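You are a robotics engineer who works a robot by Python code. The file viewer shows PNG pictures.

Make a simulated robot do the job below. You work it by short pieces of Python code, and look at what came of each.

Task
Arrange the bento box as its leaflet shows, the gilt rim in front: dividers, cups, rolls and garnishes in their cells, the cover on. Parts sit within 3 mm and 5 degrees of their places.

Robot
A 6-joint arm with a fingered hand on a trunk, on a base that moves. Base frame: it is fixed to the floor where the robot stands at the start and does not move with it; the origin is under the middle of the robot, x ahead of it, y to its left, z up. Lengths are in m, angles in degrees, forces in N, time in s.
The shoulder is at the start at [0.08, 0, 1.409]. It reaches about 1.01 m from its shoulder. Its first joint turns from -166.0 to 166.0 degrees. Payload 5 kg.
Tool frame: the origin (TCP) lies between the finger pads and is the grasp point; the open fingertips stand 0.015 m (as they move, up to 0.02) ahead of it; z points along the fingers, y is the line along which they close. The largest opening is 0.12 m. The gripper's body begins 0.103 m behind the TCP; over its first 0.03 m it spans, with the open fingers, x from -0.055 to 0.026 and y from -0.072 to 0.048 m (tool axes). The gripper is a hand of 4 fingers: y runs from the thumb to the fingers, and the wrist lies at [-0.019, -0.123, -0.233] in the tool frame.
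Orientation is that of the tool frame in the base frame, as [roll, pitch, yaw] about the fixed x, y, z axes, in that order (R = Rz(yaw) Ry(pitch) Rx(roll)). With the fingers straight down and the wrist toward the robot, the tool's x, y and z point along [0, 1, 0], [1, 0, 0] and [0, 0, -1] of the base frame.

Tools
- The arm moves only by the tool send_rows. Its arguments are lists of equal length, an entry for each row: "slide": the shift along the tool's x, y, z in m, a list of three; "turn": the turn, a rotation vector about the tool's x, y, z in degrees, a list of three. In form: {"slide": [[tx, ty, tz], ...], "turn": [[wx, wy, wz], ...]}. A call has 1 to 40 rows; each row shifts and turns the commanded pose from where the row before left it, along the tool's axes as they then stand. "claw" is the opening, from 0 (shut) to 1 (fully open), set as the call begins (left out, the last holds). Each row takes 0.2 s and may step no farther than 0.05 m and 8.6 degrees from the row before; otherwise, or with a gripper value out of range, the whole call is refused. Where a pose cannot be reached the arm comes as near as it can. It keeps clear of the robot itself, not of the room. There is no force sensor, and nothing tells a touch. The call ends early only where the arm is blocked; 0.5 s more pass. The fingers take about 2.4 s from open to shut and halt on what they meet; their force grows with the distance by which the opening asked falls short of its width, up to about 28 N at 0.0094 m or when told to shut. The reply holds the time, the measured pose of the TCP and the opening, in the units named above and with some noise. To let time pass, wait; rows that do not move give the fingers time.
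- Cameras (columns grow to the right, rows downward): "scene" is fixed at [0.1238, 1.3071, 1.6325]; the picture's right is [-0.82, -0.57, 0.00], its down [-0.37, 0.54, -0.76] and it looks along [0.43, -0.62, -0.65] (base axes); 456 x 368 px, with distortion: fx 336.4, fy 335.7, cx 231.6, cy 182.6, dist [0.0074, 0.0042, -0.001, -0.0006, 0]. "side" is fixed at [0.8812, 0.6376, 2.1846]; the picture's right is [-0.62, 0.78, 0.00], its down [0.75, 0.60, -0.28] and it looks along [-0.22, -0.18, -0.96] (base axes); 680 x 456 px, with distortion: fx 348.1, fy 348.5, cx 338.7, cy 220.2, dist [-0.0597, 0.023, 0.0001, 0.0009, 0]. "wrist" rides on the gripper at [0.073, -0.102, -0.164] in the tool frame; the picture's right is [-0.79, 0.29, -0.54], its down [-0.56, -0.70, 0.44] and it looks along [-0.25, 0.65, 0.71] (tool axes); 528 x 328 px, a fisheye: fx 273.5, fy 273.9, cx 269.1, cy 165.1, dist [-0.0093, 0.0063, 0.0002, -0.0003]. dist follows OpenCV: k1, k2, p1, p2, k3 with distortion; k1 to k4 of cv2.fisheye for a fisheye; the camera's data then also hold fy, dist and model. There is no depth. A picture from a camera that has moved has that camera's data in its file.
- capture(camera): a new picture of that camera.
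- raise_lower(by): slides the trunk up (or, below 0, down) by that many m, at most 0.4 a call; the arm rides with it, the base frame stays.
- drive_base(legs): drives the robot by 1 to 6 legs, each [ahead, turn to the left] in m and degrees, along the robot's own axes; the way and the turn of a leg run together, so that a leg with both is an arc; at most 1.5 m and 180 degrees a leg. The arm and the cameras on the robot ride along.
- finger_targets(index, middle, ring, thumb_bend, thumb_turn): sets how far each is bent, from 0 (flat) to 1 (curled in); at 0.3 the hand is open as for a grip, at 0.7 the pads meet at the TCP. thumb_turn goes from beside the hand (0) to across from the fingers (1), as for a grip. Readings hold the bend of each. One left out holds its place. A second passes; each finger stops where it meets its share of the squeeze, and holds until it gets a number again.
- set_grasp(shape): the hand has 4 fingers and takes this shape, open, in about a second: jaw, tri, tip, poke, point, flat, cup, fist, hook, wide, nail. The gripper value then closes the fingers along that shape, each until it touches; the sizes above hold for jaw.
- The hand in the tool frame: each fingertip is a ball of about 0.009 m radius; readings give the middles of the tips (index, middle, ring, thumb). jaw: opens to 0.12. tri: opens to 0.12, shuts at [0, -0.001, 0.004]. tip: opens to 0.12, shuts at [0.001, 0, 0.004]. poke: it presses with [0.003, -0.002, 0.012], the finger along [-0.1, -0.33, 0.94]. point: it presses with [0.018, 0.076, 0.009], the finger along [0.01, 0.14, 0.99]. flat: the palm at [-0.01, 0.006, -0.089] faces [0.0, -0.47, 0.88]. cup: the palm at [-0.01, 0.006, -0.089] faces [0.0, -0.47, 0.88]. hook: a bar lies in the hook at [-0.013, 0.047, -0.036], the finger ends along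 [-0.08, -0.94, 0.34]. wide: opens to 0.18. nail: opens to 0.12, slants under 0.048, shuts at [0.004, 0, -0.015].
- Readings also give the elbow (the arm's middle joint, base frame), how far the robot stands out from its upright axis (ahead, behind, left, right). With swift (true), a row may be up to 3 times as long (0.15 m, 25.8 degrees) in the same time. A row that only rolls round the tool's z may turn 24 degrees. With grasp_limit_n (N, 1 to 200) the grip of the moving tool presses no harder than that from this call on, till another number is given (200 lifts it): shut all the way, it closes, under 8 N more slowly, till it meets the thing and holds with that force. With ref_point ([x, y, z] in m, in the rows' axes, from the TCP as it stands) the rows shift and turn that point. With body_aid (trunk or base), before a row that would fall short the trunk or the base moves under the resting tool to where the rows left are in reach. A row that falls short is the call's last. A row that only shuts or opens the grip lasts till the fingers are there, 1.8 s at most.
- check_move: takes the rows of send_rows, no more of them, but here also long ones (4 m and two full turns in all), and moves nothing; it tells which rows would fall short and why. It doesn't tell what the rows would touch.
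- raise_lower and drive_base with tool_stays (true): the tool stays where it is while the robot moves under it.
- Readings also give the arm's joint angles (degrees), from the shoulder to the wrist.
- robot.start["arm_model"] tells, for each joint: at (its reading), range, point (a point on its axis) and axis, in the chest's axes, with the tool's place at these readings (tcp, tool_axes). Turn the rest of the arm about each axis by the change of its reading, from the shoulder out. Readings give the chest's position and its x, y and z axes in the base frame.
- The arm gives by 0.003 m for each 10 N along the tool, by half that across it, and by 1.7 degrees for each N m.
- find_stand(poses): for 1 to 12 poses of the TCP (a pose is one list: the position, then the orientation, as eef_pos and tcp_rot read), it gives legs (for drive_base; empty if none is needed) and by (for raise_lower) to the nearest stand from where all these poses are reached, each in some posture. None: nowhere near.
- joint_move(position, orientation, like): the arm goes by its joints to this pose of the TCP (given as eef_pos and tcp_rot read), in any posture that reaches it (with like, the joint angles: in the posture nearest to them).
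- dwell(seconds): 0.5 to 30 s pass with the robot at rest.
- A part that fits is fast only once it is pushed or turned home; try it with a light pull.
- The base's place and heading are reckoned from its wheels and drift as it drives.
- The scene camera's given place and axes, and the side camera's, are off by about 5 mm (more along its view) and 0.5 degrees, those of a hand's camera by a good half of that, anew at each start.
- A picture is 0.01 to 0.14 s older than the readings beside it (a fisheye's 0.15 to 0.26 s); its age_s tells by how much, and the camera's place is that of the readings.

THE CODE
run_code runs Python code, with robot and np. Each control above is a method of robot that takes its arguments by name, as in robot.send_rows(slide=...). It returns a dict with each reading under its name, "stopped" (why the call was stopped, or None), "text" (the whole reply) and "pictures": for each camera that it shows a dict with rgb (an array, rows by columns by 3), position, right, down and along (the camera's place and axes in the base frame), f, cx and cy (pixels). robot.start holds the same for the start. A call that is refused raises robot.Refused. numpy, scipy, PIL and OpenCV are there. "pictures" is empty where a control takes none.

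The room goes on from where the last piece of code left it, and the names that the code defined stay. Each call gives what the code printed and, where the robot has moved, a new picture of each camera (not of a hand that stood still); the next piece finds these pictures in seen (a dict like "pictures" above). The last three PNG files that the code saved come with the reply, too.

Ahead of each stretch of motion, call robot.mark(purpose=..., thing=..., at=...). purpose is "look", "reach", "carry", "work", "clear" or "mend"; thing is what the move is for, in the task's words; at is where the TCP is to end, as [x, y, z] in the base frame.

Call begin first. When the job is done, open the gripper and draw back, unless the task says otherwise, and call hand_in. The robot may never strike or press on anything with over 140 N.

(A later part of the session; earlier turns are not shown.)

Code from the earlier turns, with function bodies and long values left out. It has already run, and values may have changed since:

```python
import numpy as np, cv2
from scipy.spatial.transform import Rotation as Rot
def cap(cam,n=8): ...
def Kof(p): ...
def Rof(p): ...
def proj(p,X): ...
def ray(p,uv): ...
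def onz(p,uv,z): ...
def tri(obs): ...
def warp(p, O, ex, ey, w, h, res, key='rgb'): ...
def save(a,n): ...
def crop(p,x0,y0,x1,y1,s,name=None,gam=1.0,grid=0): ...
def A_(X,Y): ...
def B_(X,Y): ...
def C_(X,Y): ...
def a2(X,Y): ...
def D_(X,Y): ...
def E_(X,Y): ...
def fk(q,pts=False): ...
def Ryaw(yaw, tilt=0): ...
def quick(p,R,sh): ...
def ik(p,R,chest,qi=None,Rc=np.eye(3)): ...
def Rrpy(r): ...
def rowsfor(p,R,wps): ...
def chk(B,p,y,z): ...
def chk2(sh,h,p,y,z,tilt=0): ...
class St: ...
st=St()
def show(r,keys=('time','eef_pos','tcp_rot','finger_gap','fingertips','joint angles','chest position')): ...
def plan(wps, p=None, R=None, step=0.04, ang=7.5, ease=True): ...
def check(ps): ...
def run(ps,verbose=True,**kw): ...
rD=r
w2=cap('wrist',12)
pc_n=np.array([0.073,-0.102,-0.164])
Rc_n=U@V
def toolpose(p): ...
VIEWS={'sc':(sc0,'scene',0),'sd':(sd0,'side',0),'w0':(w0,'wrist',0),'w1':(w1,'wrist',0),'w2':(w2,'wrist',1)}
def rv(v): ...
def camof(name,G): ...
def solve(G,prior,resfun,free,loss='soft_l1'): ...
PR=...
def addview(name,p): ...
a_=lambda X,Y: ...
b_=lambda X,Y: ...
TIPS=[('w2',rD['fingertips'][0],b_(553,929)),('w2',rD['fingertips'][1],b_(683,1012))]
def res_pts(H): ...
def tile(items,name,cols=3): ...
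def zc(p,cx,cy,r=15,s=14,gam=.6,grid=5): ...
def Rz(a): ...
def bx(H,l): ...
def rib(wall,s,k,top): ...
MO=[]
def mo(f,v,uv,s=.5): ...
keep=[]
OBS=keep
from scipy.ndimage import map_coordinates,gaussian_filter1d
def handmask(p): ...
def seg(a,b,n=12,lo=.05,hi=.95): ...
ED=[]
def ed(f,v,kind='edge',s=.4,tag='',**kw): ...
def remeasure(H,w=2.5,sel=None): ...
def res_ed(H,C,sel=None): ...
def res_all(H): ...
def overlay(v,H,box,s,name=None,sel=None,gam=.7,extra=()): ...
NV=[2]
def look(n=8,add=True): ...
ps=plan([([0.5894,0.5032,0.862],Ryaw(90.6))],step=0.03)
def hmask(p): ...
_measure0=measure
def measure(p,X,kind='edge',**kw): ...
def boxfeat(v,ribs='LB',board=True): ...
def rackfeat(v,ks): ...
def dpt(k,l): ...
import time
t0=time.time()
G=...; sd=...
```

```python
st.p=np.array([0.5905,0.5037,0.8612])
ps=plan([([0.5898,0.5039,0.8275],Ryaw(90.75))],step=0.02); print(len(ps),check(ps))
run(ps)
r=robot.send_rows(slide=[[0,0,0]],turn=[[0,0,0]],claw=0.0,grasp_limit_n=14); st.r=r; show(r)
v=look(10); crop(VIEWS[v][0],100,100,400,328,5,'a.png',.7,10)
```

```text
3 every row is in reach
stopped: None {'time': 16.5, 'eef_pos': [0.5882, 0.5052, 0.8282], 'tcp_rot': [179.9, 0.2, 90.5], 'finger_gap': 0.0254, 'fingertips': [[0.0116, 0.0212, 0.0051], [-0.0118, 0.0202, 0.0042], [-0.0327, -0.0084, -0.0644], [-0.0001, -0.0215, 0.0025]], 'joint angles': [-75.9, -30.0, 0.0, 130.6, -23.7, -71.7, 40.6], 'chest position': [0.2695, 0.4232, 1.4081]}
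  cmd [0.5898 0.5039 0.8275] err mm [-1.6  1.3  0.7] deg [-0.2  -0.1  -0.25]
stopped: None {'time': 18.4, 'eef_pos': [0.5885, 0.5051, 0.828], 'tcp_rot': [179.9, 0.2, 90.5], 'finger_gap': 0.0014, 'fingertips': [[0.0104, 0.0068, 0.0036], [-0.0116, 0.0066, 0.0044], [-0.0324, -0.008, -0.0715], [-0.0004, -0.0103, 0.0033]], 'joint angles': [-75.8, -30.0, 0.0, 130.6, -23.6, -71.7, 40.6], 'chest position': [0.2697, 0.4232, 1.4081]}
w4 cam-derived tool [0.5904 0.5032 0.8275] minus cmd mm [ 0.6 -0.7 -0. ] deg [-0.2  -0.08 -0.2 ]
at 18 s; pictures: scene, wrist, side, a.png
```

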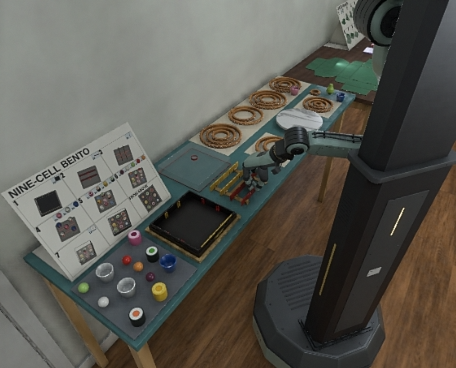

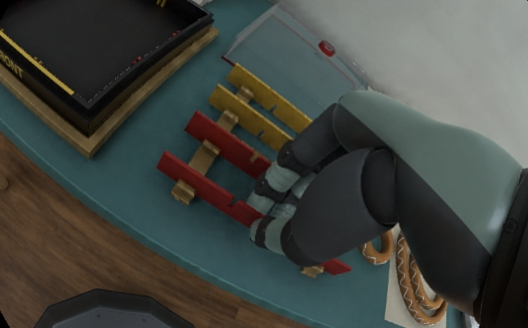

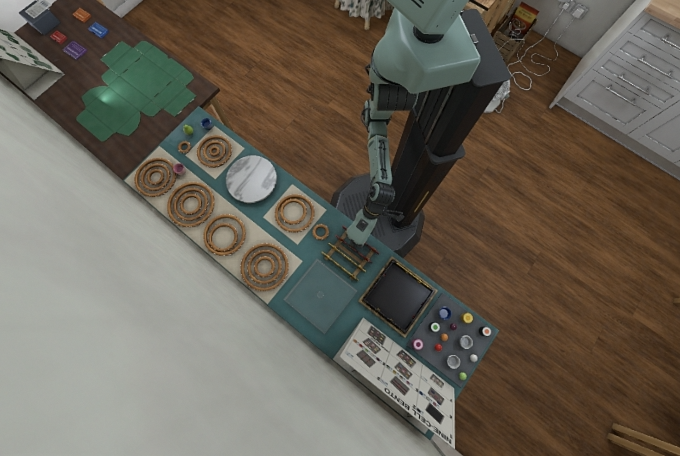

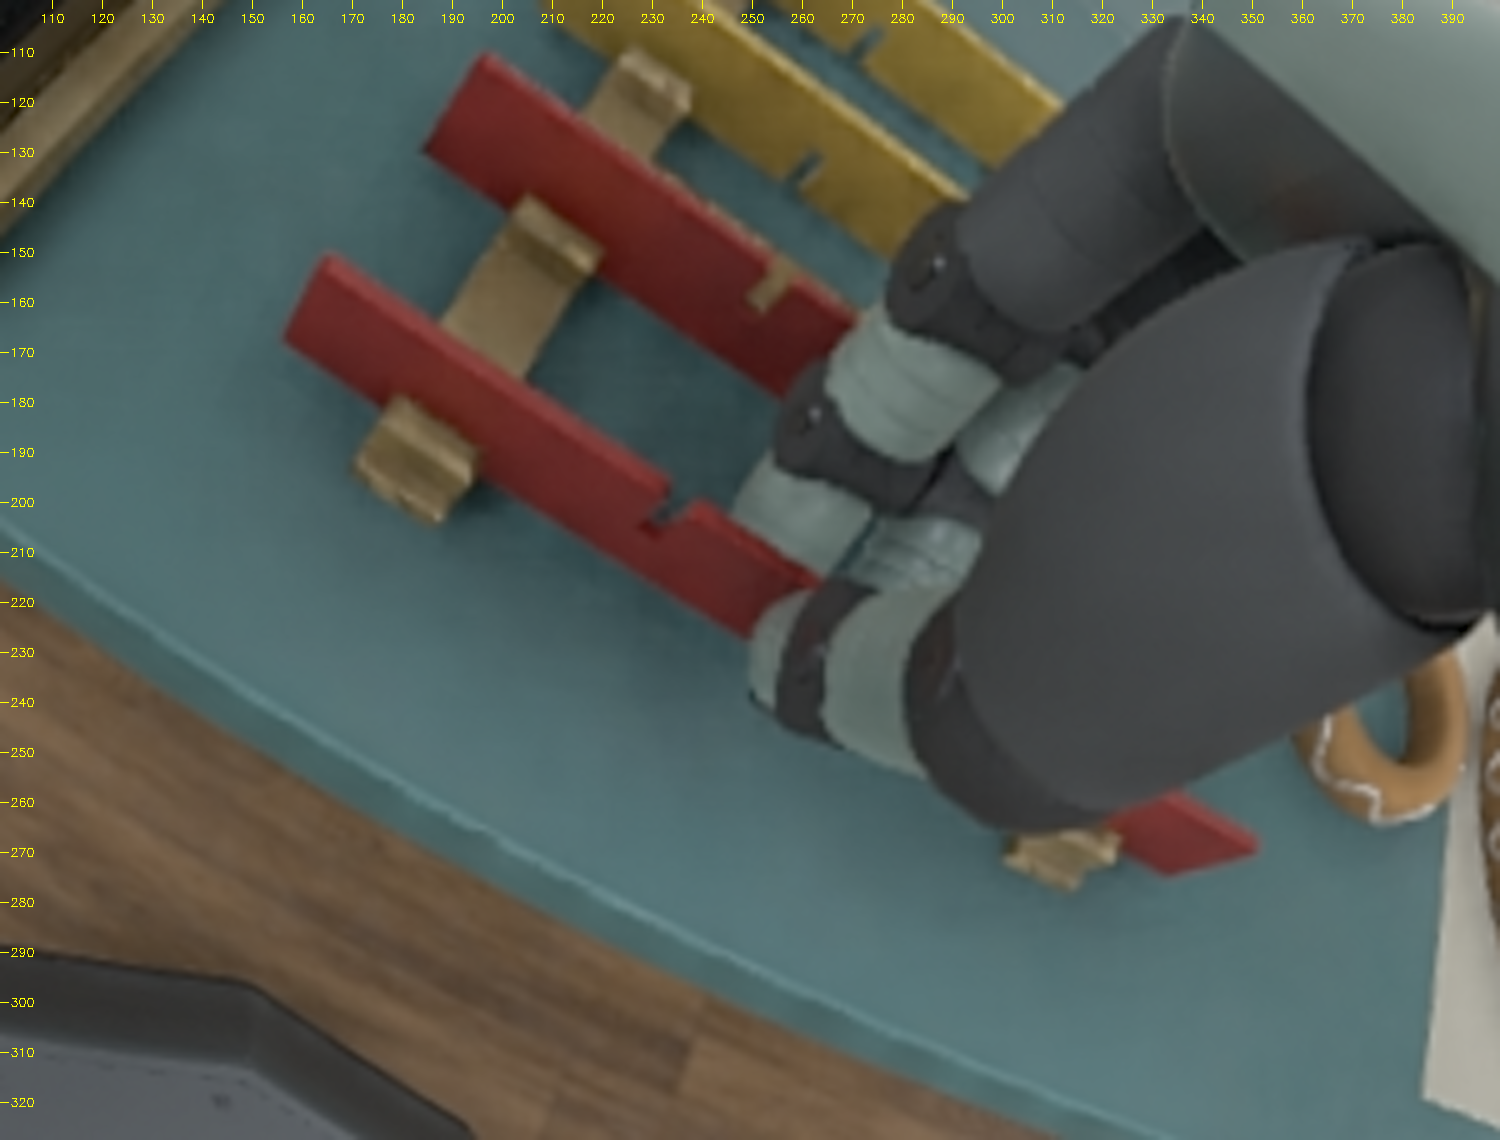

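```python
tg=bx(G,[0.031,0,0]); print(tg)
robot.mark(purpose='carry',thing='first red divider',at=[round(tg[0],4),round(tg[1],4),0.83])
ps=plan([(st.p+[0,0,0.022],st.R)],step=0.012,ease=False)
ps+=plan([(st.p+[0.004,0.008,0.045],st.R),(st.p+[0.025,0.05,0.056],st.R),([tg[0]-0.005,tg[1]-0.02,0.882],Ryaw(90.7)),([tg[0]+0.001,tg[1],0.870],Ryaw(90.7))],p=ps[-1][0],R=ps[-1][1],step=0.035)
print(len(ps),check(ps))
if check(ps).startswith('every'):
    run(ps); v=look(12); crop(VIEWS[v][0],40,40,400,328,4,'a.png',.7,10); crop(VIEWS[v][0],100,0,400,120,5,'b.png',.9,10)
```

```text
[0.7025 0.754  0.    ]
12 every row is in reach
stopped: None {'time': 21.2, 'eef_pos': [0.7011, 0.7571, 0.8717], 'tcp_rot': [179.9, 0.2, 90.5], 'finger_gap': 0.0005, 'fingertips': [[0.0104, 0.0068, 0.0036], [-0.0116, 0.0066, 0.0044], [-0.0341, -0.0047, -0.0787], [-0.0004, -0.0103, 0.0033]], 'joint angles': [-92.4, 9.5, 0.0, 102.3, -29.9, -89.0, 49.8], 'chest position': [0.2696, 0.4233, 1.4081]}
  cmd [0.7035 0.754  0.87  ] err mm [-2.4  3.1  1.7] deg [-0.2 -0.1 -0.2]
w5 cam-derived tool [0.7005 0.7566 0.8684] minus cmd mm [-3.   2.5 -1.6] deg [-0.31 -0.02 -0.23]
at 21 s; pictures: scene, wrist, side, a.png, b.png
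```

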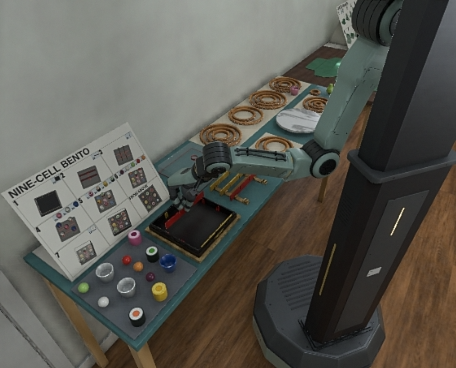

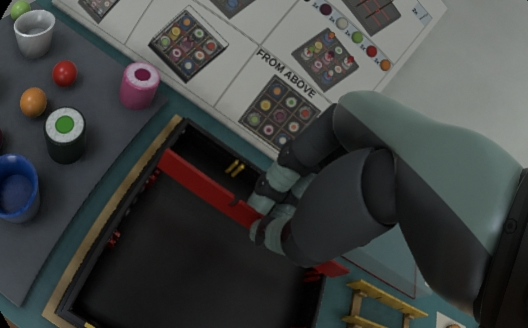

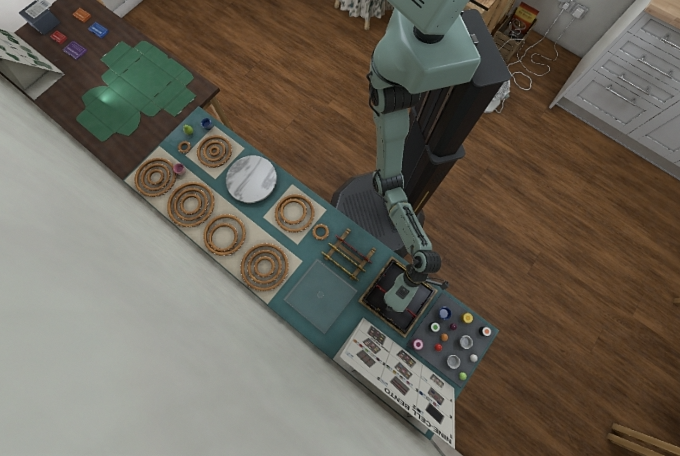

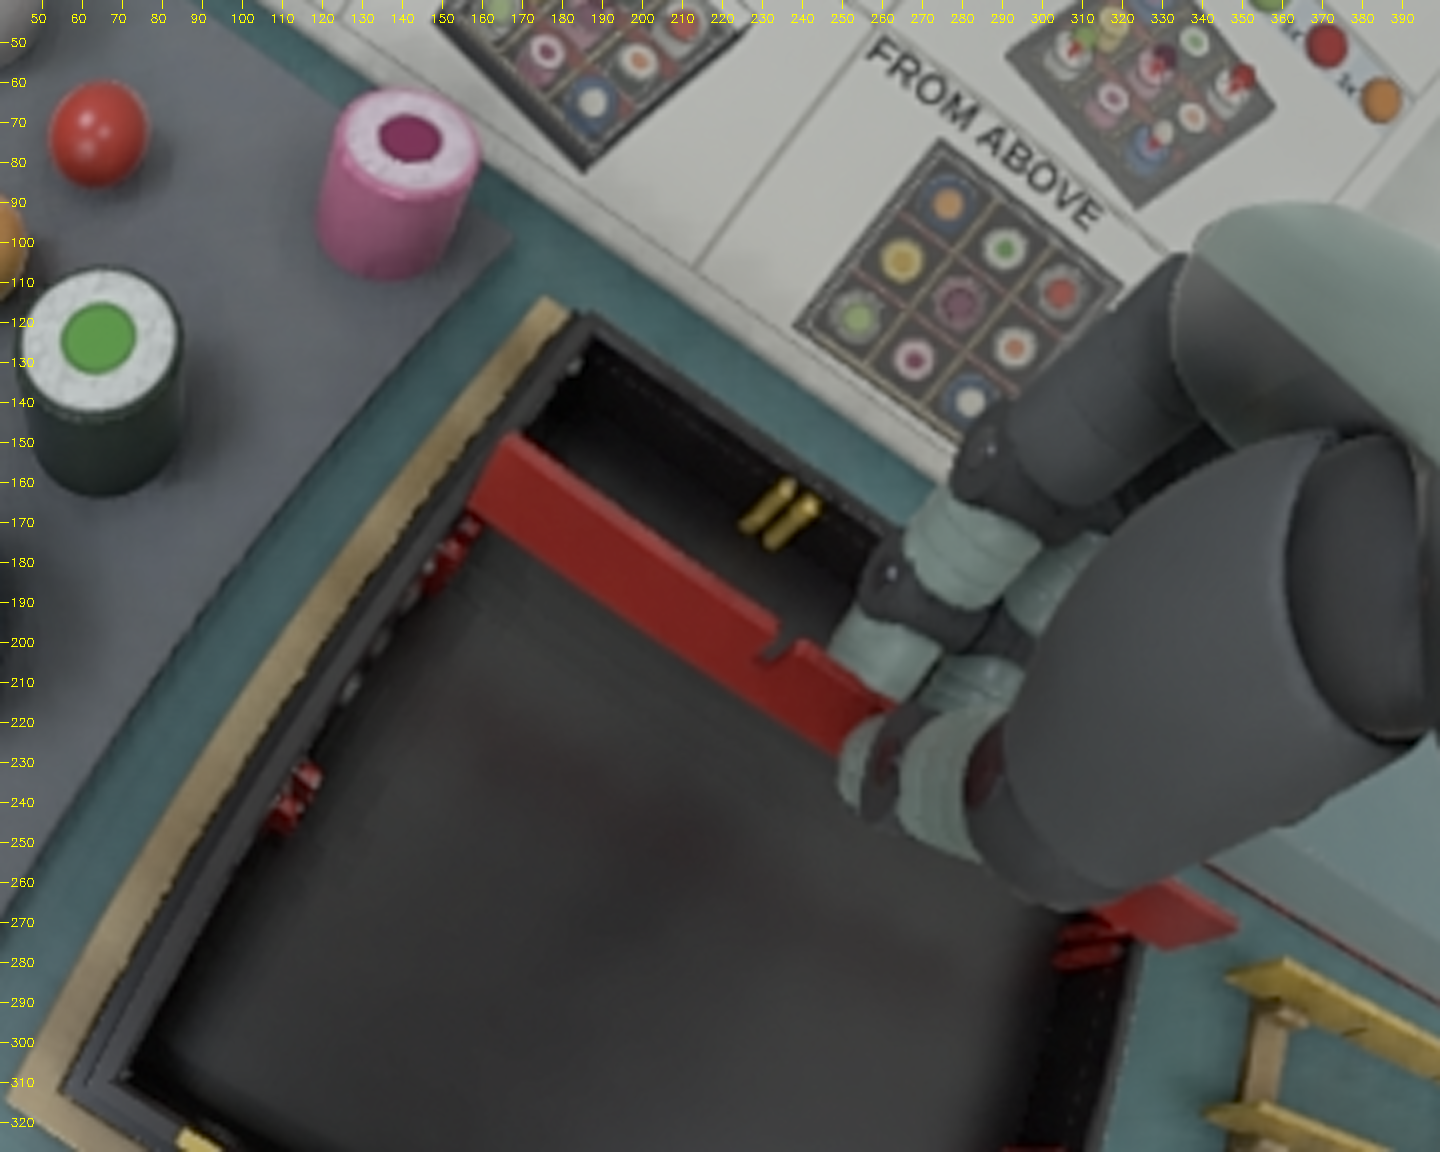

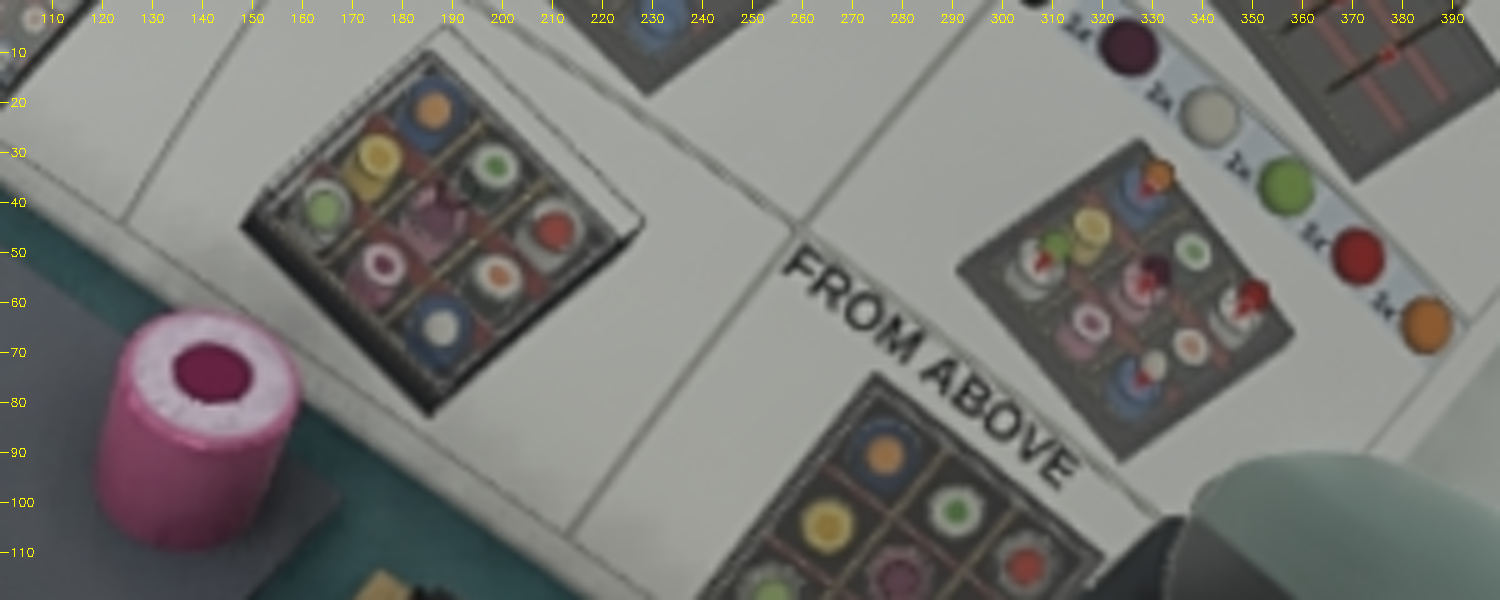

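```python
G['rim']=np.array([0.094,0.098,0.837]); G['step']=np.array([0.101,0.829])
def BL(fn): return lambda H:bx(H,fn(H))
mo(BL(lambda H:[-H['rim'][1],-H['rim'][1],H['rim'][2]]),'w3',(87,134.7),.7); mo(BL(lambda H:[H['rim'][1],-H['rim'][1],H['rim'][2]]),'w3',(201.3,34),.7)
mo(BL(lambda H:[-H['step'][0],-H['step'][0],H['step'][1]]),'w3',(87.5,147),.8); mo(BL(lambda H:[H['step'][0],-H['step'][0],H['step'][1]]),'w3',(202.7,39),.7)
mo(BL(lambda H:[-H['step'][0],H['step'][0],H['step'][1]]),'w2',(15,83),.8); mo(BL(lambda H:[H['step'][0],-H['step'][0],H['step'][1]]),'w2',(226,82.3),.8)
mo(BL(lambda H:[H['rim'][1],H['rim'][1],H['rim'][2]]),'w2',(125,10.2),.7); mo(BL(lambda H:[H['rim'][1],-H['rim'][1],H['rim'][2]]),'w2',(225,78.3),.7)
mo(BL(lambda H:[H['rim'][0],-H['rim'][0],H['rim'][2]]),'w3',(195.5,34.5),.7)
mo(BL(lambda H:[H['rim'][1],H['rim'][1],H['rim'][2]]),'w5',(186,116.5),.7); mo(BL(lambda H:[H['rim'][0],H['rim'][0],H['rim'][2]]),'w5',(187,122),.8); mo(BL(lambda H:[-H['rim'][0],H['rim'][0],H['rim'][2]]),'w5',(67,309),.8)
mo(BL(lambda H:[-H['step'][0],H['step'][0],H['step'][1]]),'w5',(53.7,312.5),.8)
mo(BL(lambda H:[-H['board'][0],H['board'][0],H['board'][1]]),'w5',(41,314.5),.7); mo(BL(lambda H:[H['board'][0],H['board'][0],H['board'][1]]),'w5',(175.5,113),.7)
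G,sd=solve(G,PR,res_all,['rim','step','n_w5']); print(G['rim'],G['step'],G['n_w5'])
def side_seg(wall,h,z,n=14,lo=.05,hi=.95):
    a,b={'L':([-h,h,z],[h,h,z]),'B':([h,h,z],[h,-h,z]),'R':([h,-h,z],[-h,-h,z]),'F':([-h,-h,z],[-h,h,z])}[wall]
    return seg(a,b,n,lo,hi)
def e_rimout(v,w,**k): ed(BL(lambda H:side_seg(w,H['rim'][1],H['rim'][2],**k)),v,tag='rimout'+w,s=.4)
def e_rimin(v,w,**k): ed(BL(lambda H:side_seg(w,H['rim'][0],H['rim'][2],**k)),v,tag='rimin'+w,s=.5,mincon=6)
def e_step(v,w,**k): ed(BL(lambda H:side_seg(w,H['step'][0],H['step'][1],**k)),v,tag='step'+w,s=.4)
def e_board(v,w,**k): ed(BL(lambda H:side_seg(w,H['board'][0],H['board'][1],**k)),v,tag='board'+w,s=.5)
def e_ribs(v,w,s):
    for k in (1,-1): ed(lambda H,k=k:seg(rib(w,s,k,0)(H),rib(w,s,k,1)(H),4,.25,.85),v,'ridge',tag='rib',w=1.6,mincon=5,s=.4)
e_rimout('w2','B'); e_rimout('w2','L'); e_rimout('w3','B',lo=.6); e_rimout('w4','B',lo=.8,n=4); e_rimout('w0','B'); e_rimout('sc','B'); e_rimout('sc','R'); e_rimin('w2','B'); e_rimin('w2','L')
boxfeat('w4',''); rackfeat('w4',('y1','y2'))
e_rimout('w5','B',hi=.45,n=10); e_rimin('w5','B',hi=.45,n=10); e_rimout('w5','R',lo=.45,hi=.7,n=8); e_step('w5','L'); e_board('w5','L'); e_rimin('w5','L',hi=.55); e_ribs('w5','B',1); e_ribs('w5','R',1)
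for k,uv in (('green_roll',(63.7,123.8)),('pink_roll',(141.7,73.7)),('red',(63.7,72.5))): OBS.append((k,'w5',np.array(uv)))
mo(dpt('y1',[0,1,1]),'w5',(354.7,315.5),1); mo(dpt('y2',[0,1,1]),'w5',(360,280),1)
# held divider in the tool frame: centre xyz, rotation vector
def tool_of(v,H):
    tp,tR=toolpose(VIEWS[v][0]); n=H['n_'+v]; return tp+n[:3],rv(n[3:])@tR
def held(key,v,l):
    def f(H):
        hl,zt,zb,ht=H['dv']; l_=np.array(l,float); d=H[key]; tp,tR=tool_of(v,H)
        X=np.stack([l_[...,1]*hl,l_[...,0]*ht,-(zt-zb)*(l_[...,2]-.5)],-1)@rv(d[3:]).T+d[:3]
        return X@tR.T+tp
    return f
def heldfeat(key,v):
    ed(held(key,v,seg([-1,1,0],[-1,1,1],7,.15,.85)),v,tag=key,s=.3)
    ed(held(key,v,seg([-1,1,0],[-1,.2,0],16)),v,tag=key,s=.3)
    ed(held(key,v,seg([1,1,1],[1,.4,1],14)),v,tag=key,s=.3)
    ed(held(key,v,seg([-1,-1,0],[-1,-1,1],5,.2,.85)),v,tag=key,s=.3,nomask=True)
    ed(held(key,v,seg([-1,-.8,0],[-1,-1,0],4,.15,.8)),v,tag=key,s=.3,nomask=True)
    ed(held(key,v,seg([1,-.75,1],[1,-1,1],4,.2,.85)),v,tag=key,s=.3,nomask=True)
_m1=measure
def measure(p,X,kind='edge',nomask=False,**kw): return (_measure0 if nomask else _m1)(p,X,kind,**kw)
G['h1']=np.array([0,-0.0015,0.008,0,0,0.]); PR['h1']=(G['h1'].copy(),np.array([.005,.001,.005,4,3,3]))
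heldfeat('h1','w5')
remeasure(G,3); G,sd=solve(G,PR,res_all,['h1','n_w5','n_w4','rim','step'])
remeasure(G,2); t0=time.time(); G,sd=solve(G,PR,res_all,list(G)); print(time.time()-t0)
for k in G:
    if not k.startswith('P_'): print(k,np.round(G[k],4),np.round(sd[k],4))
overlay('w5',G,(40,100,290,328),6,'a.png'); overlay('w5',G,(280,240,380,328),12,'b.png')
```

```text
[0.0934 0.0972 0.8356] [0.1015 0.828 ] [ 0.0012 -0.0022  0.0007  0.0033 -0.0133 -0.061 ]
33.16895818710327
mount [ 0.0021 -0.0022  0.0018 -0.3496 -0.4354 -0.0948] [0.0011 0.001  0.0015 0.0866 0.0785 0.1409]
scene [-0.0043 -0.0019  0.0035  0.2599 -0.1741  0.2619] [0.0034 0.0039 0.0038 0.1783 0.1981 0.1743]
side [ 0.0021  0.0008  0.0096  0.095  -0.0968  0.2689] [0.0045 0.0044 0.0044 0.1919 0.1972 0.1784]
drift [ 0.0105 -0.0029  0.0468] [0.0011 0.0012 0.1049]
n_w0 [ 0.      0.     -0.     -0.0374 -0.044  -0.0259] [0.0007 0.0007 0.0006 0.0643 0.0651 0.0778]
n_w1 [ 0.  0.  0.  0. -0.  0.] [0.0007 0.0007 0.0007 0.08   0.08   0.08  ]
n_w2 [-0.0004  0.0008 -0.0002 -0.0321 -0.0188  0.1702] [0.0004 0.0004 0.0004 0.0619 0.0624 0.051 ]
box [0.6719 0.7542 0.8912] [0.0011 0.0011 0.1438]
rib [0.09   0.0309 0.0036 0.8301 0.808 ] [0.0002 0.0001 0.0001 0.0016 0.0017]
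board [0.1123 0.8105] [0.0003 0.0017]
gilt [0.0968 0.08   0.835 ] [0.0005 0.0006 0.0017]
dv [0.0923 0.8289 0.8051 0.0014] [0.0003 0.0016 0.0017 0.0002]
r1 [0.5908 0.503  1.0566] [0.0011 0.0011 0.1787]
r2 [0.6347 0.5037 0.7533] [0.0011 0.0011 0.1955]
y1 [0.6811 0.5045 1.1223] [0.0011 0.0011 0.1991]
y2 [0.7258 0.5053 1.0865] [0.0012 0.0012 0.2257]
n_w3 [-0.0001 -0.0004 -0.0007 -0.085   0.0572 -0.0573] [0.0004 0.0004 0.0004 0.0639 0.065  0.0523]
gw 0.0018 0.0
zt 0.8008 0.0017
lr1 -0.1754 0.9317
lr2 -5.0643 1.0169
ly1 1.0371 1.2215
ly2 -0.5407 1.459
n_w4 [ 0.0003  0.0006 -0.0001  0.1301 -0.0582  0.0028] [0.0005 0.0004 0.0004 0.0703 0.0698 0.0611]
n_w5 [ 0.0002 -0.0009  0.0009 -0.0124  0.0325 -0.0832] [0.0006 0.0006 0.0005 0.0715 0.0772 0.0569]
rim [0.0934 0.0984 0.8324] [0.0003 0.0003 0.0016]
step [0.1024 0.8259] [0.0003 0.0017]
h1 [-0.0009 -0.0013  0.01    2.889   1.0593  0.4676] [0.0011 0.0009 0.0015 0.9793 0.5657 0.395 ]
at 21 s; pictures: a.png, b.png
```

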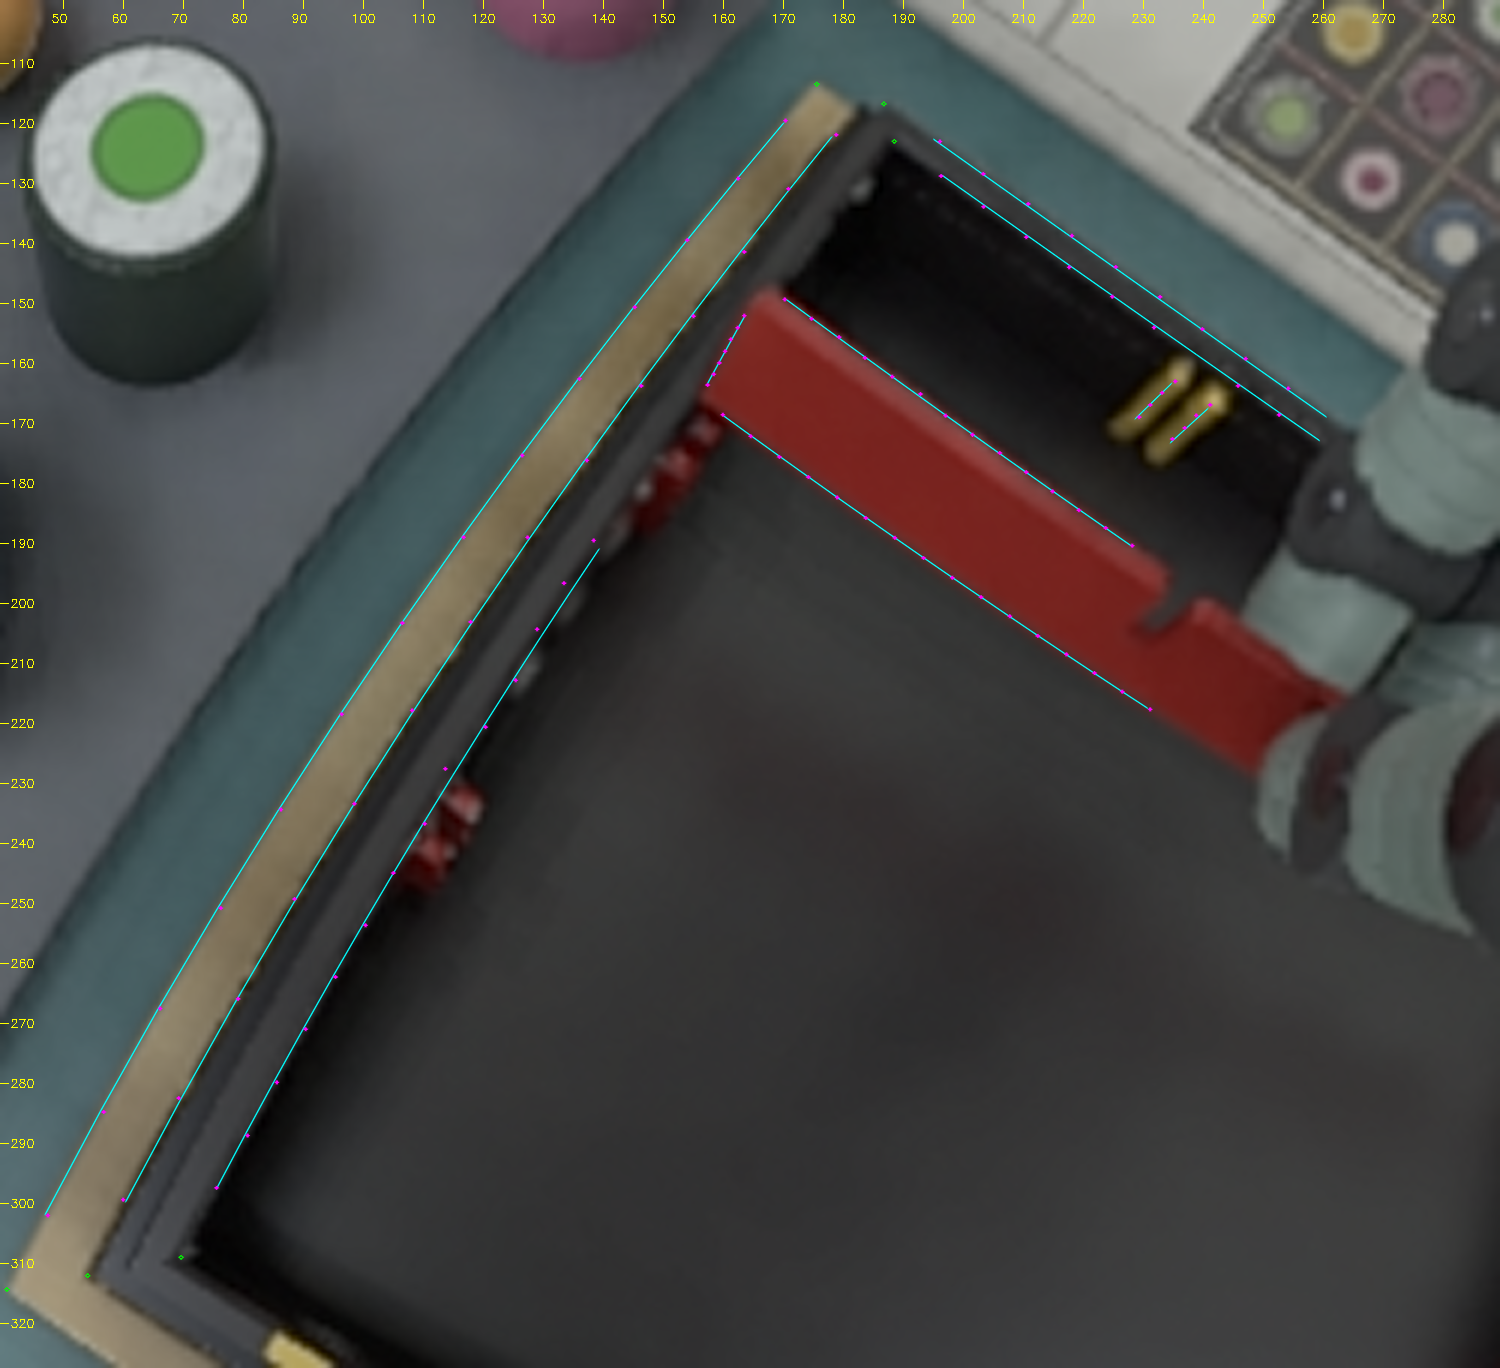

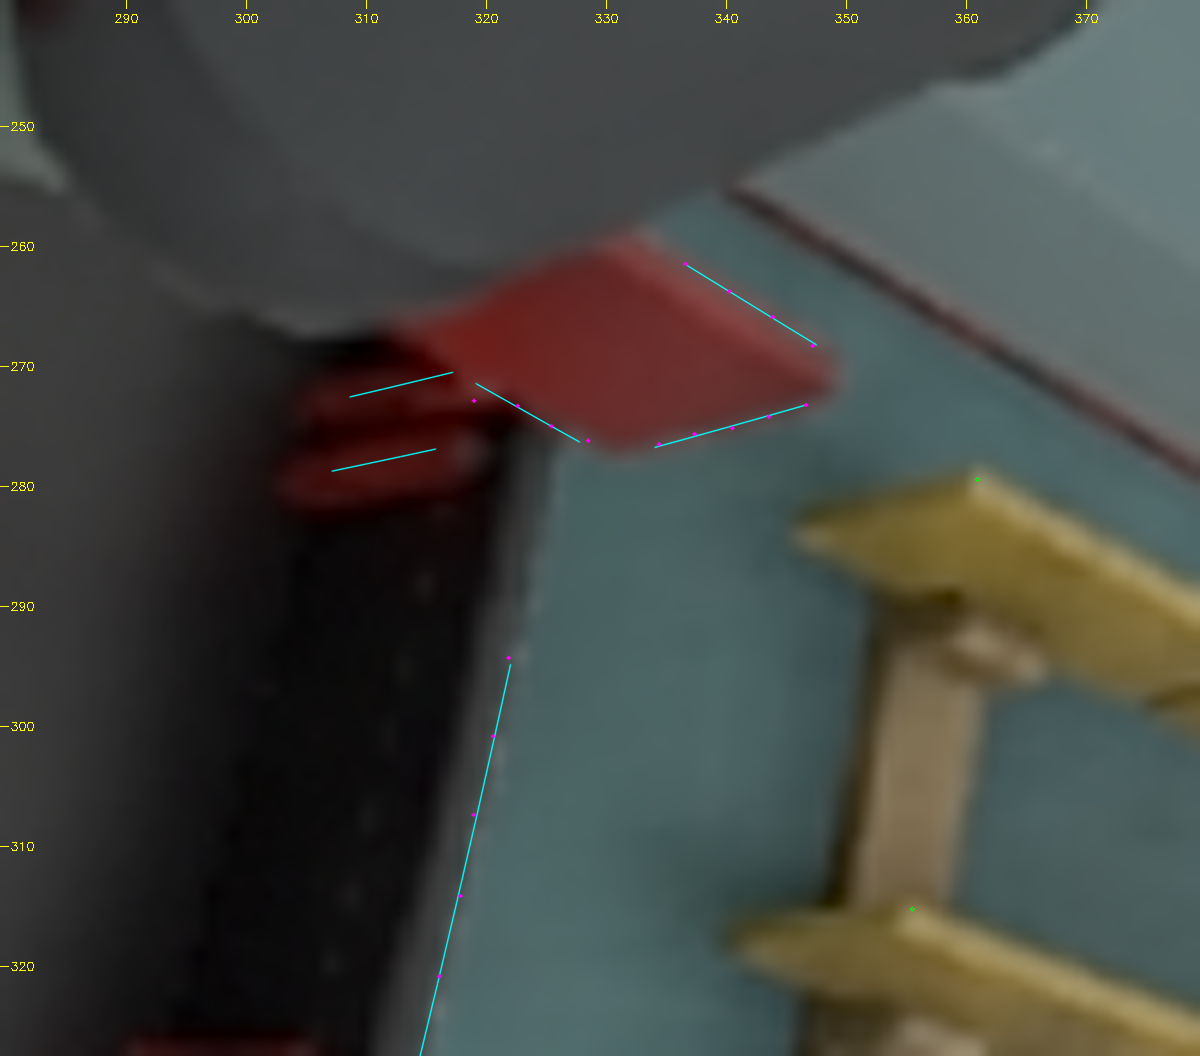

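```python
sd5=cap('side',12); VIEWS['sd5']=(sd5,'side',0)
G['notch']=np.array([0.031,0.0023]); PR['notch']=(G['notch'].copy(),np.array([.0005,.001]))
def dpt(k,l):
    def f(H):
        hl,zt,zb,ht=H['dv']; l_=np.array(l(H) if callable(l) else l,float); d=H[k]
        return np.stack([l_[...,0]*ht+np.radians(H['l'+k])*(zt-zb)*(l_[...,2]-.5),l_[...,1]*hl,zb+(zt-zb)*l_[...,2]],-1)@Rz(d[2]).T+[d[0],d[1],0]
    return f
def held(key,v,l):
    def f(H):
        hl,zt,zb,ht=H['dv']; l_=np.array(l(H) if callable(l) else l,float); d=H[key]; tp,tR=tool_of(v,H)
        X=np.stack([l_[...,1]*hl,l_[...,0]*ht,-(zt-zb)*(l_[...,2]-.5)],-1)@rv(d[3:]).T+d[:3]
        return X@tR.T+tp
    return f
def divfeat(mk,v,tag,red=True,nm=True):
    ch=np.array([1,-.6,-.4]) if red else np.array([.7,.3,-1])
    E=lambda l,**k:ed(mk(l),v,tag=tag,s=.3,**k)
    E(seg([-1,1,0],[-1,1,1],7,.15,.85)); 
    if red:
        E(seg([-1,1,0],[-1,.2,0],16,.03,.95) if nm=='h' else seg([-1,.55,0],[-1,.2,0],8)); E(seg([1,1,1],[1,.4,1],14))
    else:
        E(seg([-1,1,0],[-1,.4,0],14) if nm=='h' else seg([-1,.6,0],[-1,.4,0],5)); E(seg([1,1,1],[1,.25,1],16))
    if nm!='h': E(seg([-1,1,0],[-1,.82,0],5,.15,.9))
    E(seg([-1,-1,0],[-1,-1,1],5,.2,.85),nomask=True); E(seg([-1,-.82,0],[-1,-1,0],4,.25,.8),nomask=True); E(seg([1,-.78,1],[1,-1,1],4,.2,.85),nomask=True)
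    z0,z1=(.62,.95) if red else (.05,.38)
    # notch: near face on the outer side, far face's edge seen through on the inner side
    E(lambda H:seg([-1,(H['notch'][0]+H['notch'][1])/H['dv'][0],z0],[-1,(H['notch'][0]+H['notch'][1])/H['dv'][0],z1],4,0,1),w=1.5)
ED[:]=[e for e in ED if e['tag']!='h1' and not(e['v']=='w5' and e['tag'] in('rimoutR','rib','riminL'))]
G['r1b']=G['r1'].copy(); G['lr1b']=0.; PR['lr1b']=(0.,4.)
divfeat(lambda l:dpt('r1b',l),'w4','r1b'); divfeat(lambda l:held('h1','w5',l),'w5','h1',nm='h')
for a,b in ((1,.5),(-.55,-1)): ed(held('h1','w5',seg([0,a,.5],[0,b,.5],6,.15,.85)),'sd5','ridge',tag='h1',chan=np.array([1,-.5,-.5]),s=.3,mincon=4)
boxfeat('sd5','',board=False); boxfeat('sd','',board=False)
for v in ('sd','sd5'):
    for w in 'LBRF': e_board(v,w)
e_ribs('w5','B',1)
for k in (1,-1): ed(lambda H,k=k:seg(rib('R',1,k,0)(H),rib('R',1,k,1)(H),5,.15,.7),'w5','ridge',tag='rib',w=1.8,mincon=4,s=.4,nomask=True,chan=np.array([1,-.3,-.3]))
ed(BL(lambda H:side_seg('R',H['rim'][1],H['rim'][2],8,.45,.7)),'w5',tag='rimoutR',chan=np.array([-1,.5,.5]),mincon=4)
for s,k,uv in ((-1,1,(117,233.5)),(-1,-1,(112.3,240.7)),(1,1,(156.7,171)),(1,-1,(152.3,176.7))): mo(rib('L',s,k,1),'w5',uv,.6)
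remeasure(G,2.5); G,sd=solve(G,PR,res_all,['h1','r1b','lr1b','notch','n_w5','n_w4','rim','step','board'])
remeasure(G,1.8); G,sd=solve(G,PR,res_all,list(G))
for k in G:
    if not k.startswith('P_'): print(k,np.round(G[k],4),np.round(sd[k],4))
def inbox(H,X): b=H['box']; return (np.array(X)-[b[0],b[1],0])@Rz(b[2])
print(inbox(G,held('h1','w5',[[0,1,0],[0,-1,0],[0,1,1],[0,-1,1]])(G)))
C={n:camof(n,G) for n in VIEWS}
print([(e['v'],e['tag'],int(e['ok'].sum()),round(float(r.mean()*e['s']),2)) for e,r in zip(ED,res_ed(G,C)) if len(r) and (abs(r.mean()*e['s'])>.3 or e['tag']=='h1')])
overlay('w5',G,(100,130,370,300),6,'a.png'); overlay('sd5',G,(355,250,445,340),12,'b.png')
```

```text
mount [ 0.0012 -0.0023  0.0023 -0.3628 -0.3194 -0.1953] [0.0011 0.0009 0.0015 0.082  0.0769 0.1385]
scene [-0.0014  0.0021  0.009   0.152   0.2     0.2731] [0.0033 0.0038 0.0037 0.1759 0.1934 0.1719]
side [ 0.0022  0.0041  0.012   0.0989 -0.0986  0.412 ] [0.0043 0.0044 0.0041 0.1893 0.1886 0.1676]
drift [ 0.0103 -0.0031  0.0025] [0.0011 0.0012 0.1039]
n_w0 [-0.     -0.0001 -0.     -0.035  -0.0576 -0.0265] [0.0007 0.0007 0.0006 0.0634 0.0632 0.0777]
n_w1 [ 0. -0.  0. -0. -0.  0.] [0.0007 0.0007 0.0007 0.08   0.08   0.08  ]
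n_w2 [-0.0004  0.0008 -0.0002 -0.0763 -0.0033  0.1651] [0.0004 0.0004 0.0004 0.0615 0.0611 0.0508]
box [0.6712 0.7538 1.0032] [0.0011 0.0011 0.1417]
rib [0.09   0.0308 0.0036 0.8305 0.8084] [0.0002 0.0001 0.0001 0.0016 0.0016]
board [0.1117 0.8107] [0.0003 0.0016]
gilt [0.0966 0.0799 0.8353] [0.0004 0.0006 0.0016]
dv [0.0923 0.8286 0.805  0.0014] [0.0003 0.0016 0.0016 0.0002]
r1 [0.5907 0.5029 1.0308] [0.001  0.0011 0.1743]
r2 [0.6345 0.5036 0.7088] [0.001  0.0011 0.1914]
y1 [0.6809 0.5045 1.1329] [0.001  0.0011 0.1961]
y2 [0.7258 0.5054 0.9943] [0.0011 0.0011 0.2233]
n_w3 [-0.0001 -0.0003 -0.0006 -0.0801  0.076  -0.0887] [0.0004 0.0004 0.0004 0.0637 0.0646 0.0518]
gw 0.0018 0.0
zt 0.8006 0.0016
lr1 0.0703 0.7679
lr2 -4.816 0.8717
ly1 1.3717 1.0812
ly2 1.4065 1.3532
n_w4 [ 0.0004  0.0008 -0.0001  0.1415 -0.0711 -0.0174] [0.0004 0.0004 0.0004 0.0683 0.0669 0.0602]
n_w5 [ 0.0001 -0.0013  0.0008  0.0227  0.0239 -0.018 ] [0.0006 0.0006 0.0004 0.0707 0.0747 0.0554]
rim [0.093  0.0983 0.8329] [0.0003 0.0003 0.0016]
step [0.1019 0.8259] [0.0003 0.0017]
h1 [-0.0013 -0.0012  0.0106  3.1184  1.1479  0.3448] [0.001  0.0008 0.0015 0.8338 0.207  0.1863]
notch [0.031  0.0021] [0.0004 0.0005]
r1b [0.5904 0.5026 1.1987] [0.001  0.0011 0.1548]
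lr1b 0.4782 0.7305
[[ 0.0291  0.092   0.8483]
 [ 0.0261 -0.0926  0.8455]
 [ 0.0303  0.0916  0.8718]
 [ 0.0273 -0.0929  0.869 ]]
[('w0', 'r2', 3, -0.47), ('w0', 'gilt', 14, -0.32), ('w0', 'boardR', 14, 0.68), ('w2', 'rib', 4, 0.5), ('w2', 'rib', 4, 0.42), ('w3', 'boardR', 8, 0.41), ('sc', 'boardR', 14, 0.53), ('w3', 'r2', 4, -0.89), ('w3', 'r2', 5, 0.36), ('w3', 'y2', 5, 0.76), ('w2', 'rimoutL', 13, -0.32), ('w4', 'rimoutB', 2, 1.72), ('w0', 'rimoutB', 13, 0.33), ('sc', 'rimoutR', 14, 0.34), ('w5', 'riminB', 8, 0.32), ('w5', 'h1', 7, 0.0), ('w5', 'h1', 16, 0.02), ('w5', 'h1', 14, -0.03), ('w5', 'h1', 5, -0.06), ('w5', 'h1', 4, -0.04), ('w5', 'h1', 4, 0.06), ('w5', 'h1', 4, 0.01), ('sd5', 'h1', 6, -0.05), ('sd5', 'h1', 6, 0.11), ('sd', 'boardL', 14, 0.31), ('sd', 'boardB', 1, 1.6), ('sd', 'boardF', 9, 0.55), ('sd5', 'boardL', 14, 0.37), ('sd5', 'boardB', 2, 0.58), ('sd5', 'boardR', 1, 0.75)]
at 21 s; pictures: a.png, b.png
```

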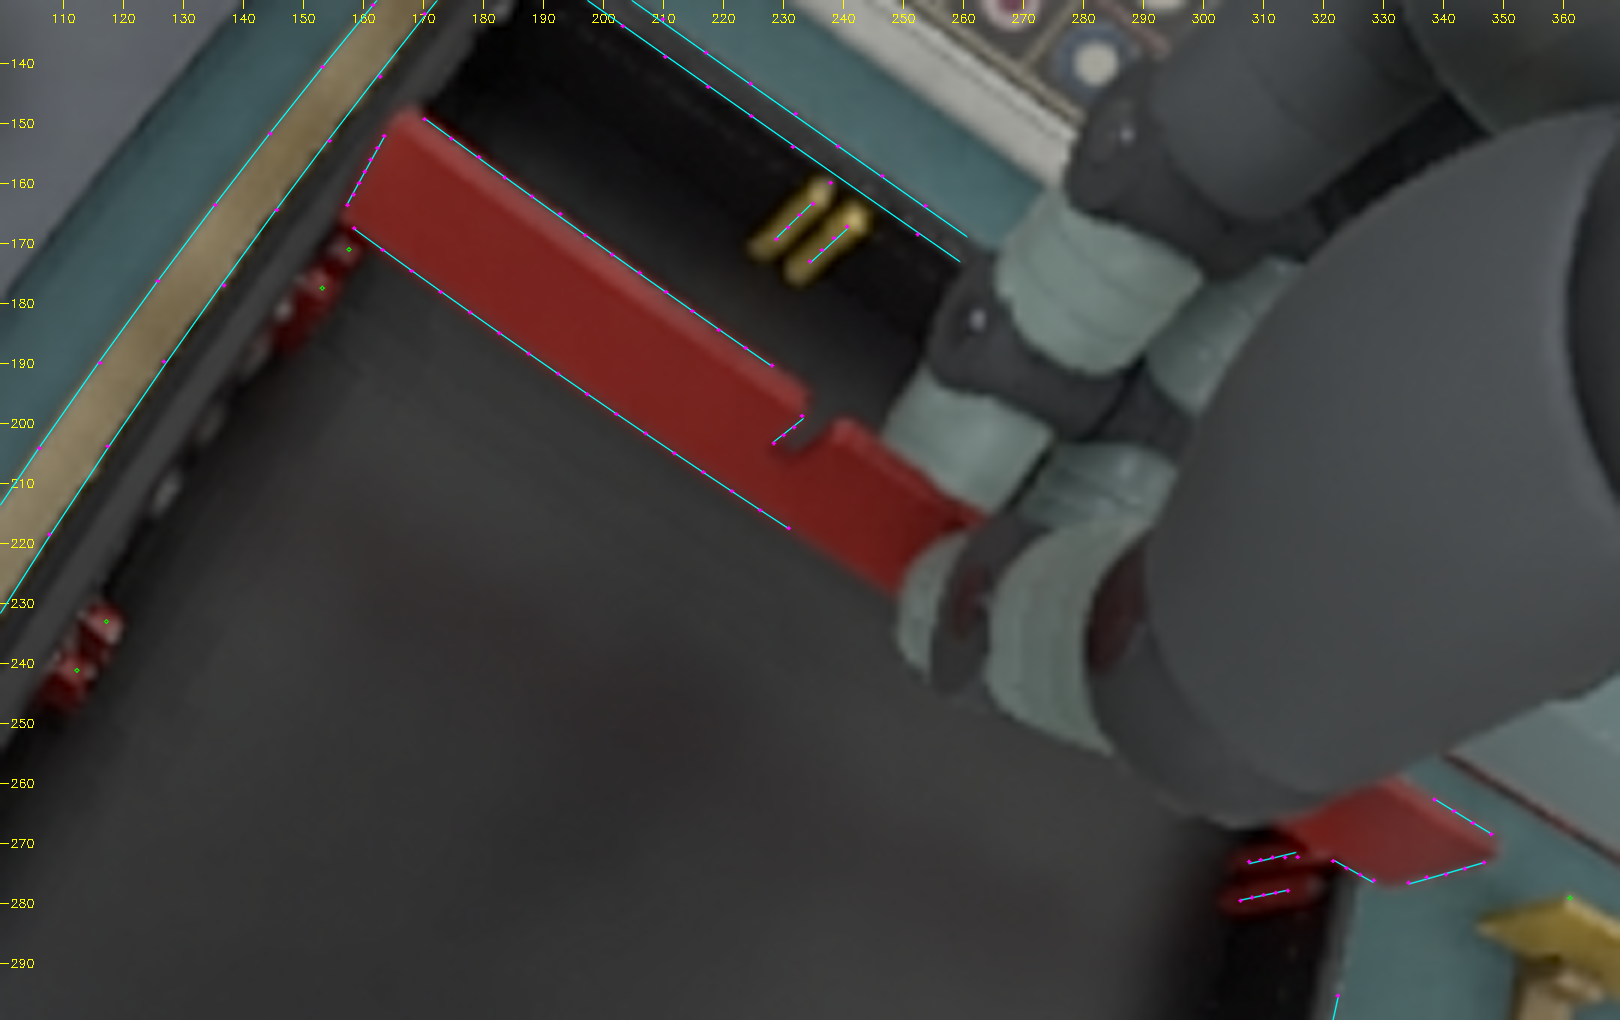

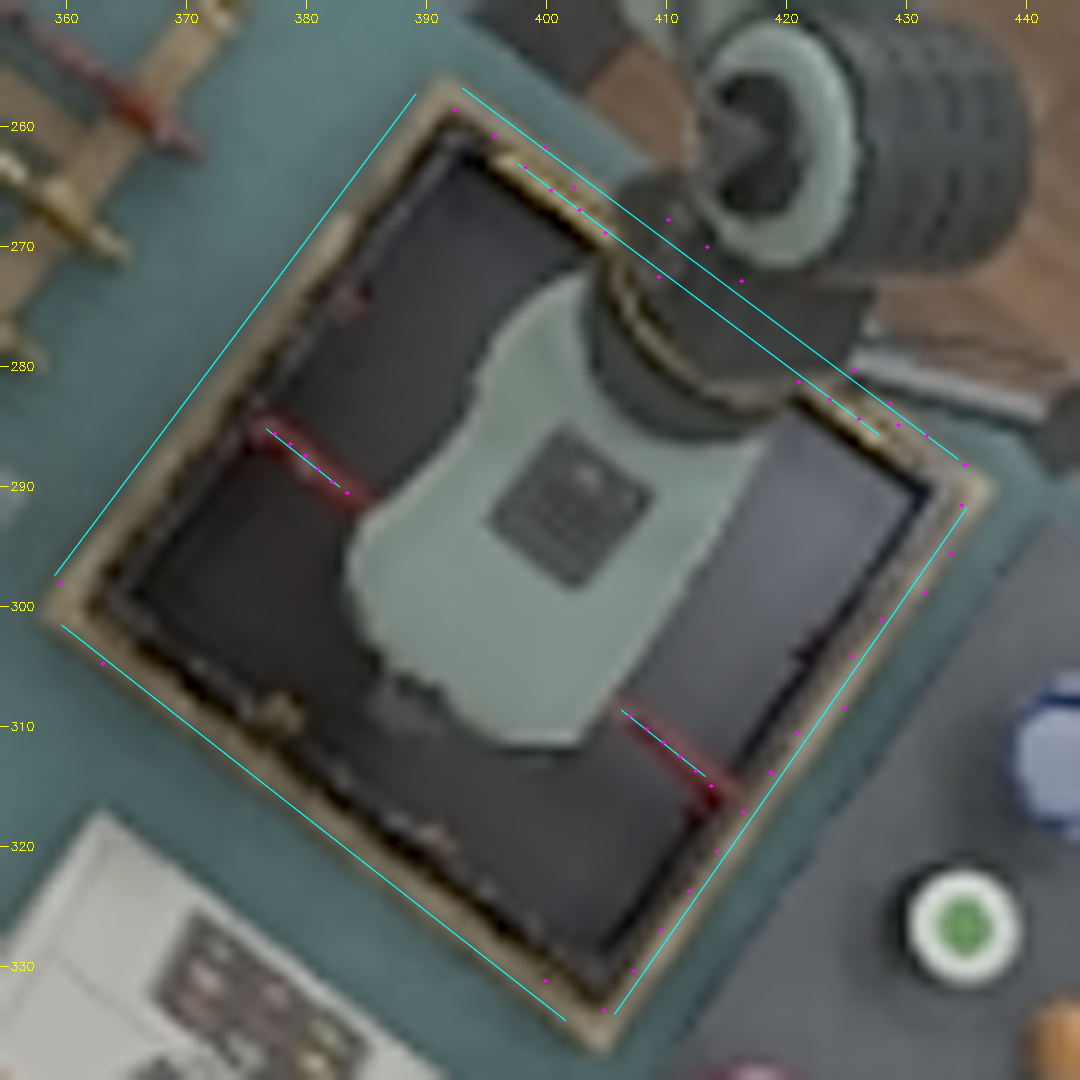

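```python
ED[:]=[e for e in ED if not(e['v'] in('sd','sd5') and e['tag'].startswith('board')) and not (e['v']=='w4' and e['tag']=='rimoutB')]
for w in 'LBR': ed(BL(lambda H,w=w:side_seg(w,H['board'][0],H['board'][1])),'sd',tag='board'+w,s=.7,chan=np.array([-1,0,1.]),mincon=4)
remeasure(G,1.8); G,sd=solve(G,PR,res_all,[k for k in G if k not in('n_w1',)])
for k in ('mount','box','rib','rim','dv','h1','n_w5'): print(k,np.round(G[k],4),np.round(sd[k],4))
print(inbox(G,held('h1','w5',[[0,1,0],[0,-1,0],[0,1,1],[0,-1,1]])(G)))
def div_goal(key,H,lx,ly,zbot,yaw):
    # tool pose that puts the held divider upright, centred at box (lx,ly), its bottom at zbot
    d=H[key]; Rd=Ryaw(yaw+H['box'][2]); R=Rd@rv(d[3:]).T
    c=bx(H,[lx,ly,zbot+(H['dv'][1]-H['dv'][2])/2]); return c-R@d[:3],R
st.p,st.R=tool_of('w5',G)
g=div_goal('h1',G,0.031,0,G['rim'][2]+0.002,90); print(st.p,g[0],Rot.from_matrix(g[1]).as_euler('xyz',degrees=True))
ps=plan([g],step=0.008,ang=2); print(len(ps),check(ps)); run(ps); v=look(12)
crop(VIEWS[v][0],120,130,370,300,6,'a.png',.6,10)
```

```text
mount [ 0.0015 -0.0022  0.0013 -0.2927 -0.2259 -0.1407] [0.0011 0.0009 0.0015 0.0816 0.0767 0.1385]
box [0.6715 0.7546 0.9344] [0.0011 0.0011 0.1416]
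rib [0.0902 0.0309 0.0036 0.8311 0.809 ] [0.0002 0.0001 0.0001 0.0016 0.0016]
rim [0.093  0.0982 0.8339] [0.0003 0.0003 0.0016]
dv [0.0923 0.829  0.8056 0.0014] [0.0003 0.0016 0.0016 0.0002]
h1 [-0.0008 -0.0014  0.0098  3.3442  1.2381  0.3747] [0.001  0.0008 0.0015 0.8415 0.2082 0.1867]
n_w5 [ 0.0004 -0.0009  0.0013  0.016   0.0138 -0.0381] [0.0006 0.0006 0.0004 0.0707 0.0747 0.0553]
[[ 0.0287  0.0922  0.8498]
 [ 0.0257 -0.0924  0.8468]
 [ 0.0301  0.0918  0.8732]
 [ 0.0271 -0.0928  0.8702]]
[0.7008 0.7556 0.8697] [0.7033 0.7561 0.8574] [176.6593   1.2483  91.2729]
3 every row is in reach
stopped: None {'time': 22.2, 'eef_pos': [0.7045, 0.7551, 0.8579], 'tcp_rot': [176.5, 0.9, 91.4], 'finger_gap': 0.0005, 'fingertips': [[0.0104, 0.0068, 0.0036], [-0.0116, 0.0066, 0.0044], [-0.0341, -0.0047, -0.0787], [-0.0004, -0.0103, 0.0033]], 'joint angles': [-93.3, 8.1, 0.0, 100.7, -32.9, -84.7, 51.1], 'chest position': [0.2698, 0.4235, 1.4081]}
  cmd [0.7033 0.7561 0.8574] err mm [ 1.2 -1.   0.5] deg [ 0.35 -0.15  0.13]
w6 cam-derived tool [0.7058 0.7548 0.8565] minus cmd mm [ 2.5 -1.3 -1. ] deg [0.23 0.04 0.19]
at 22 s; pictures: scene, wrist, side, a.png
```

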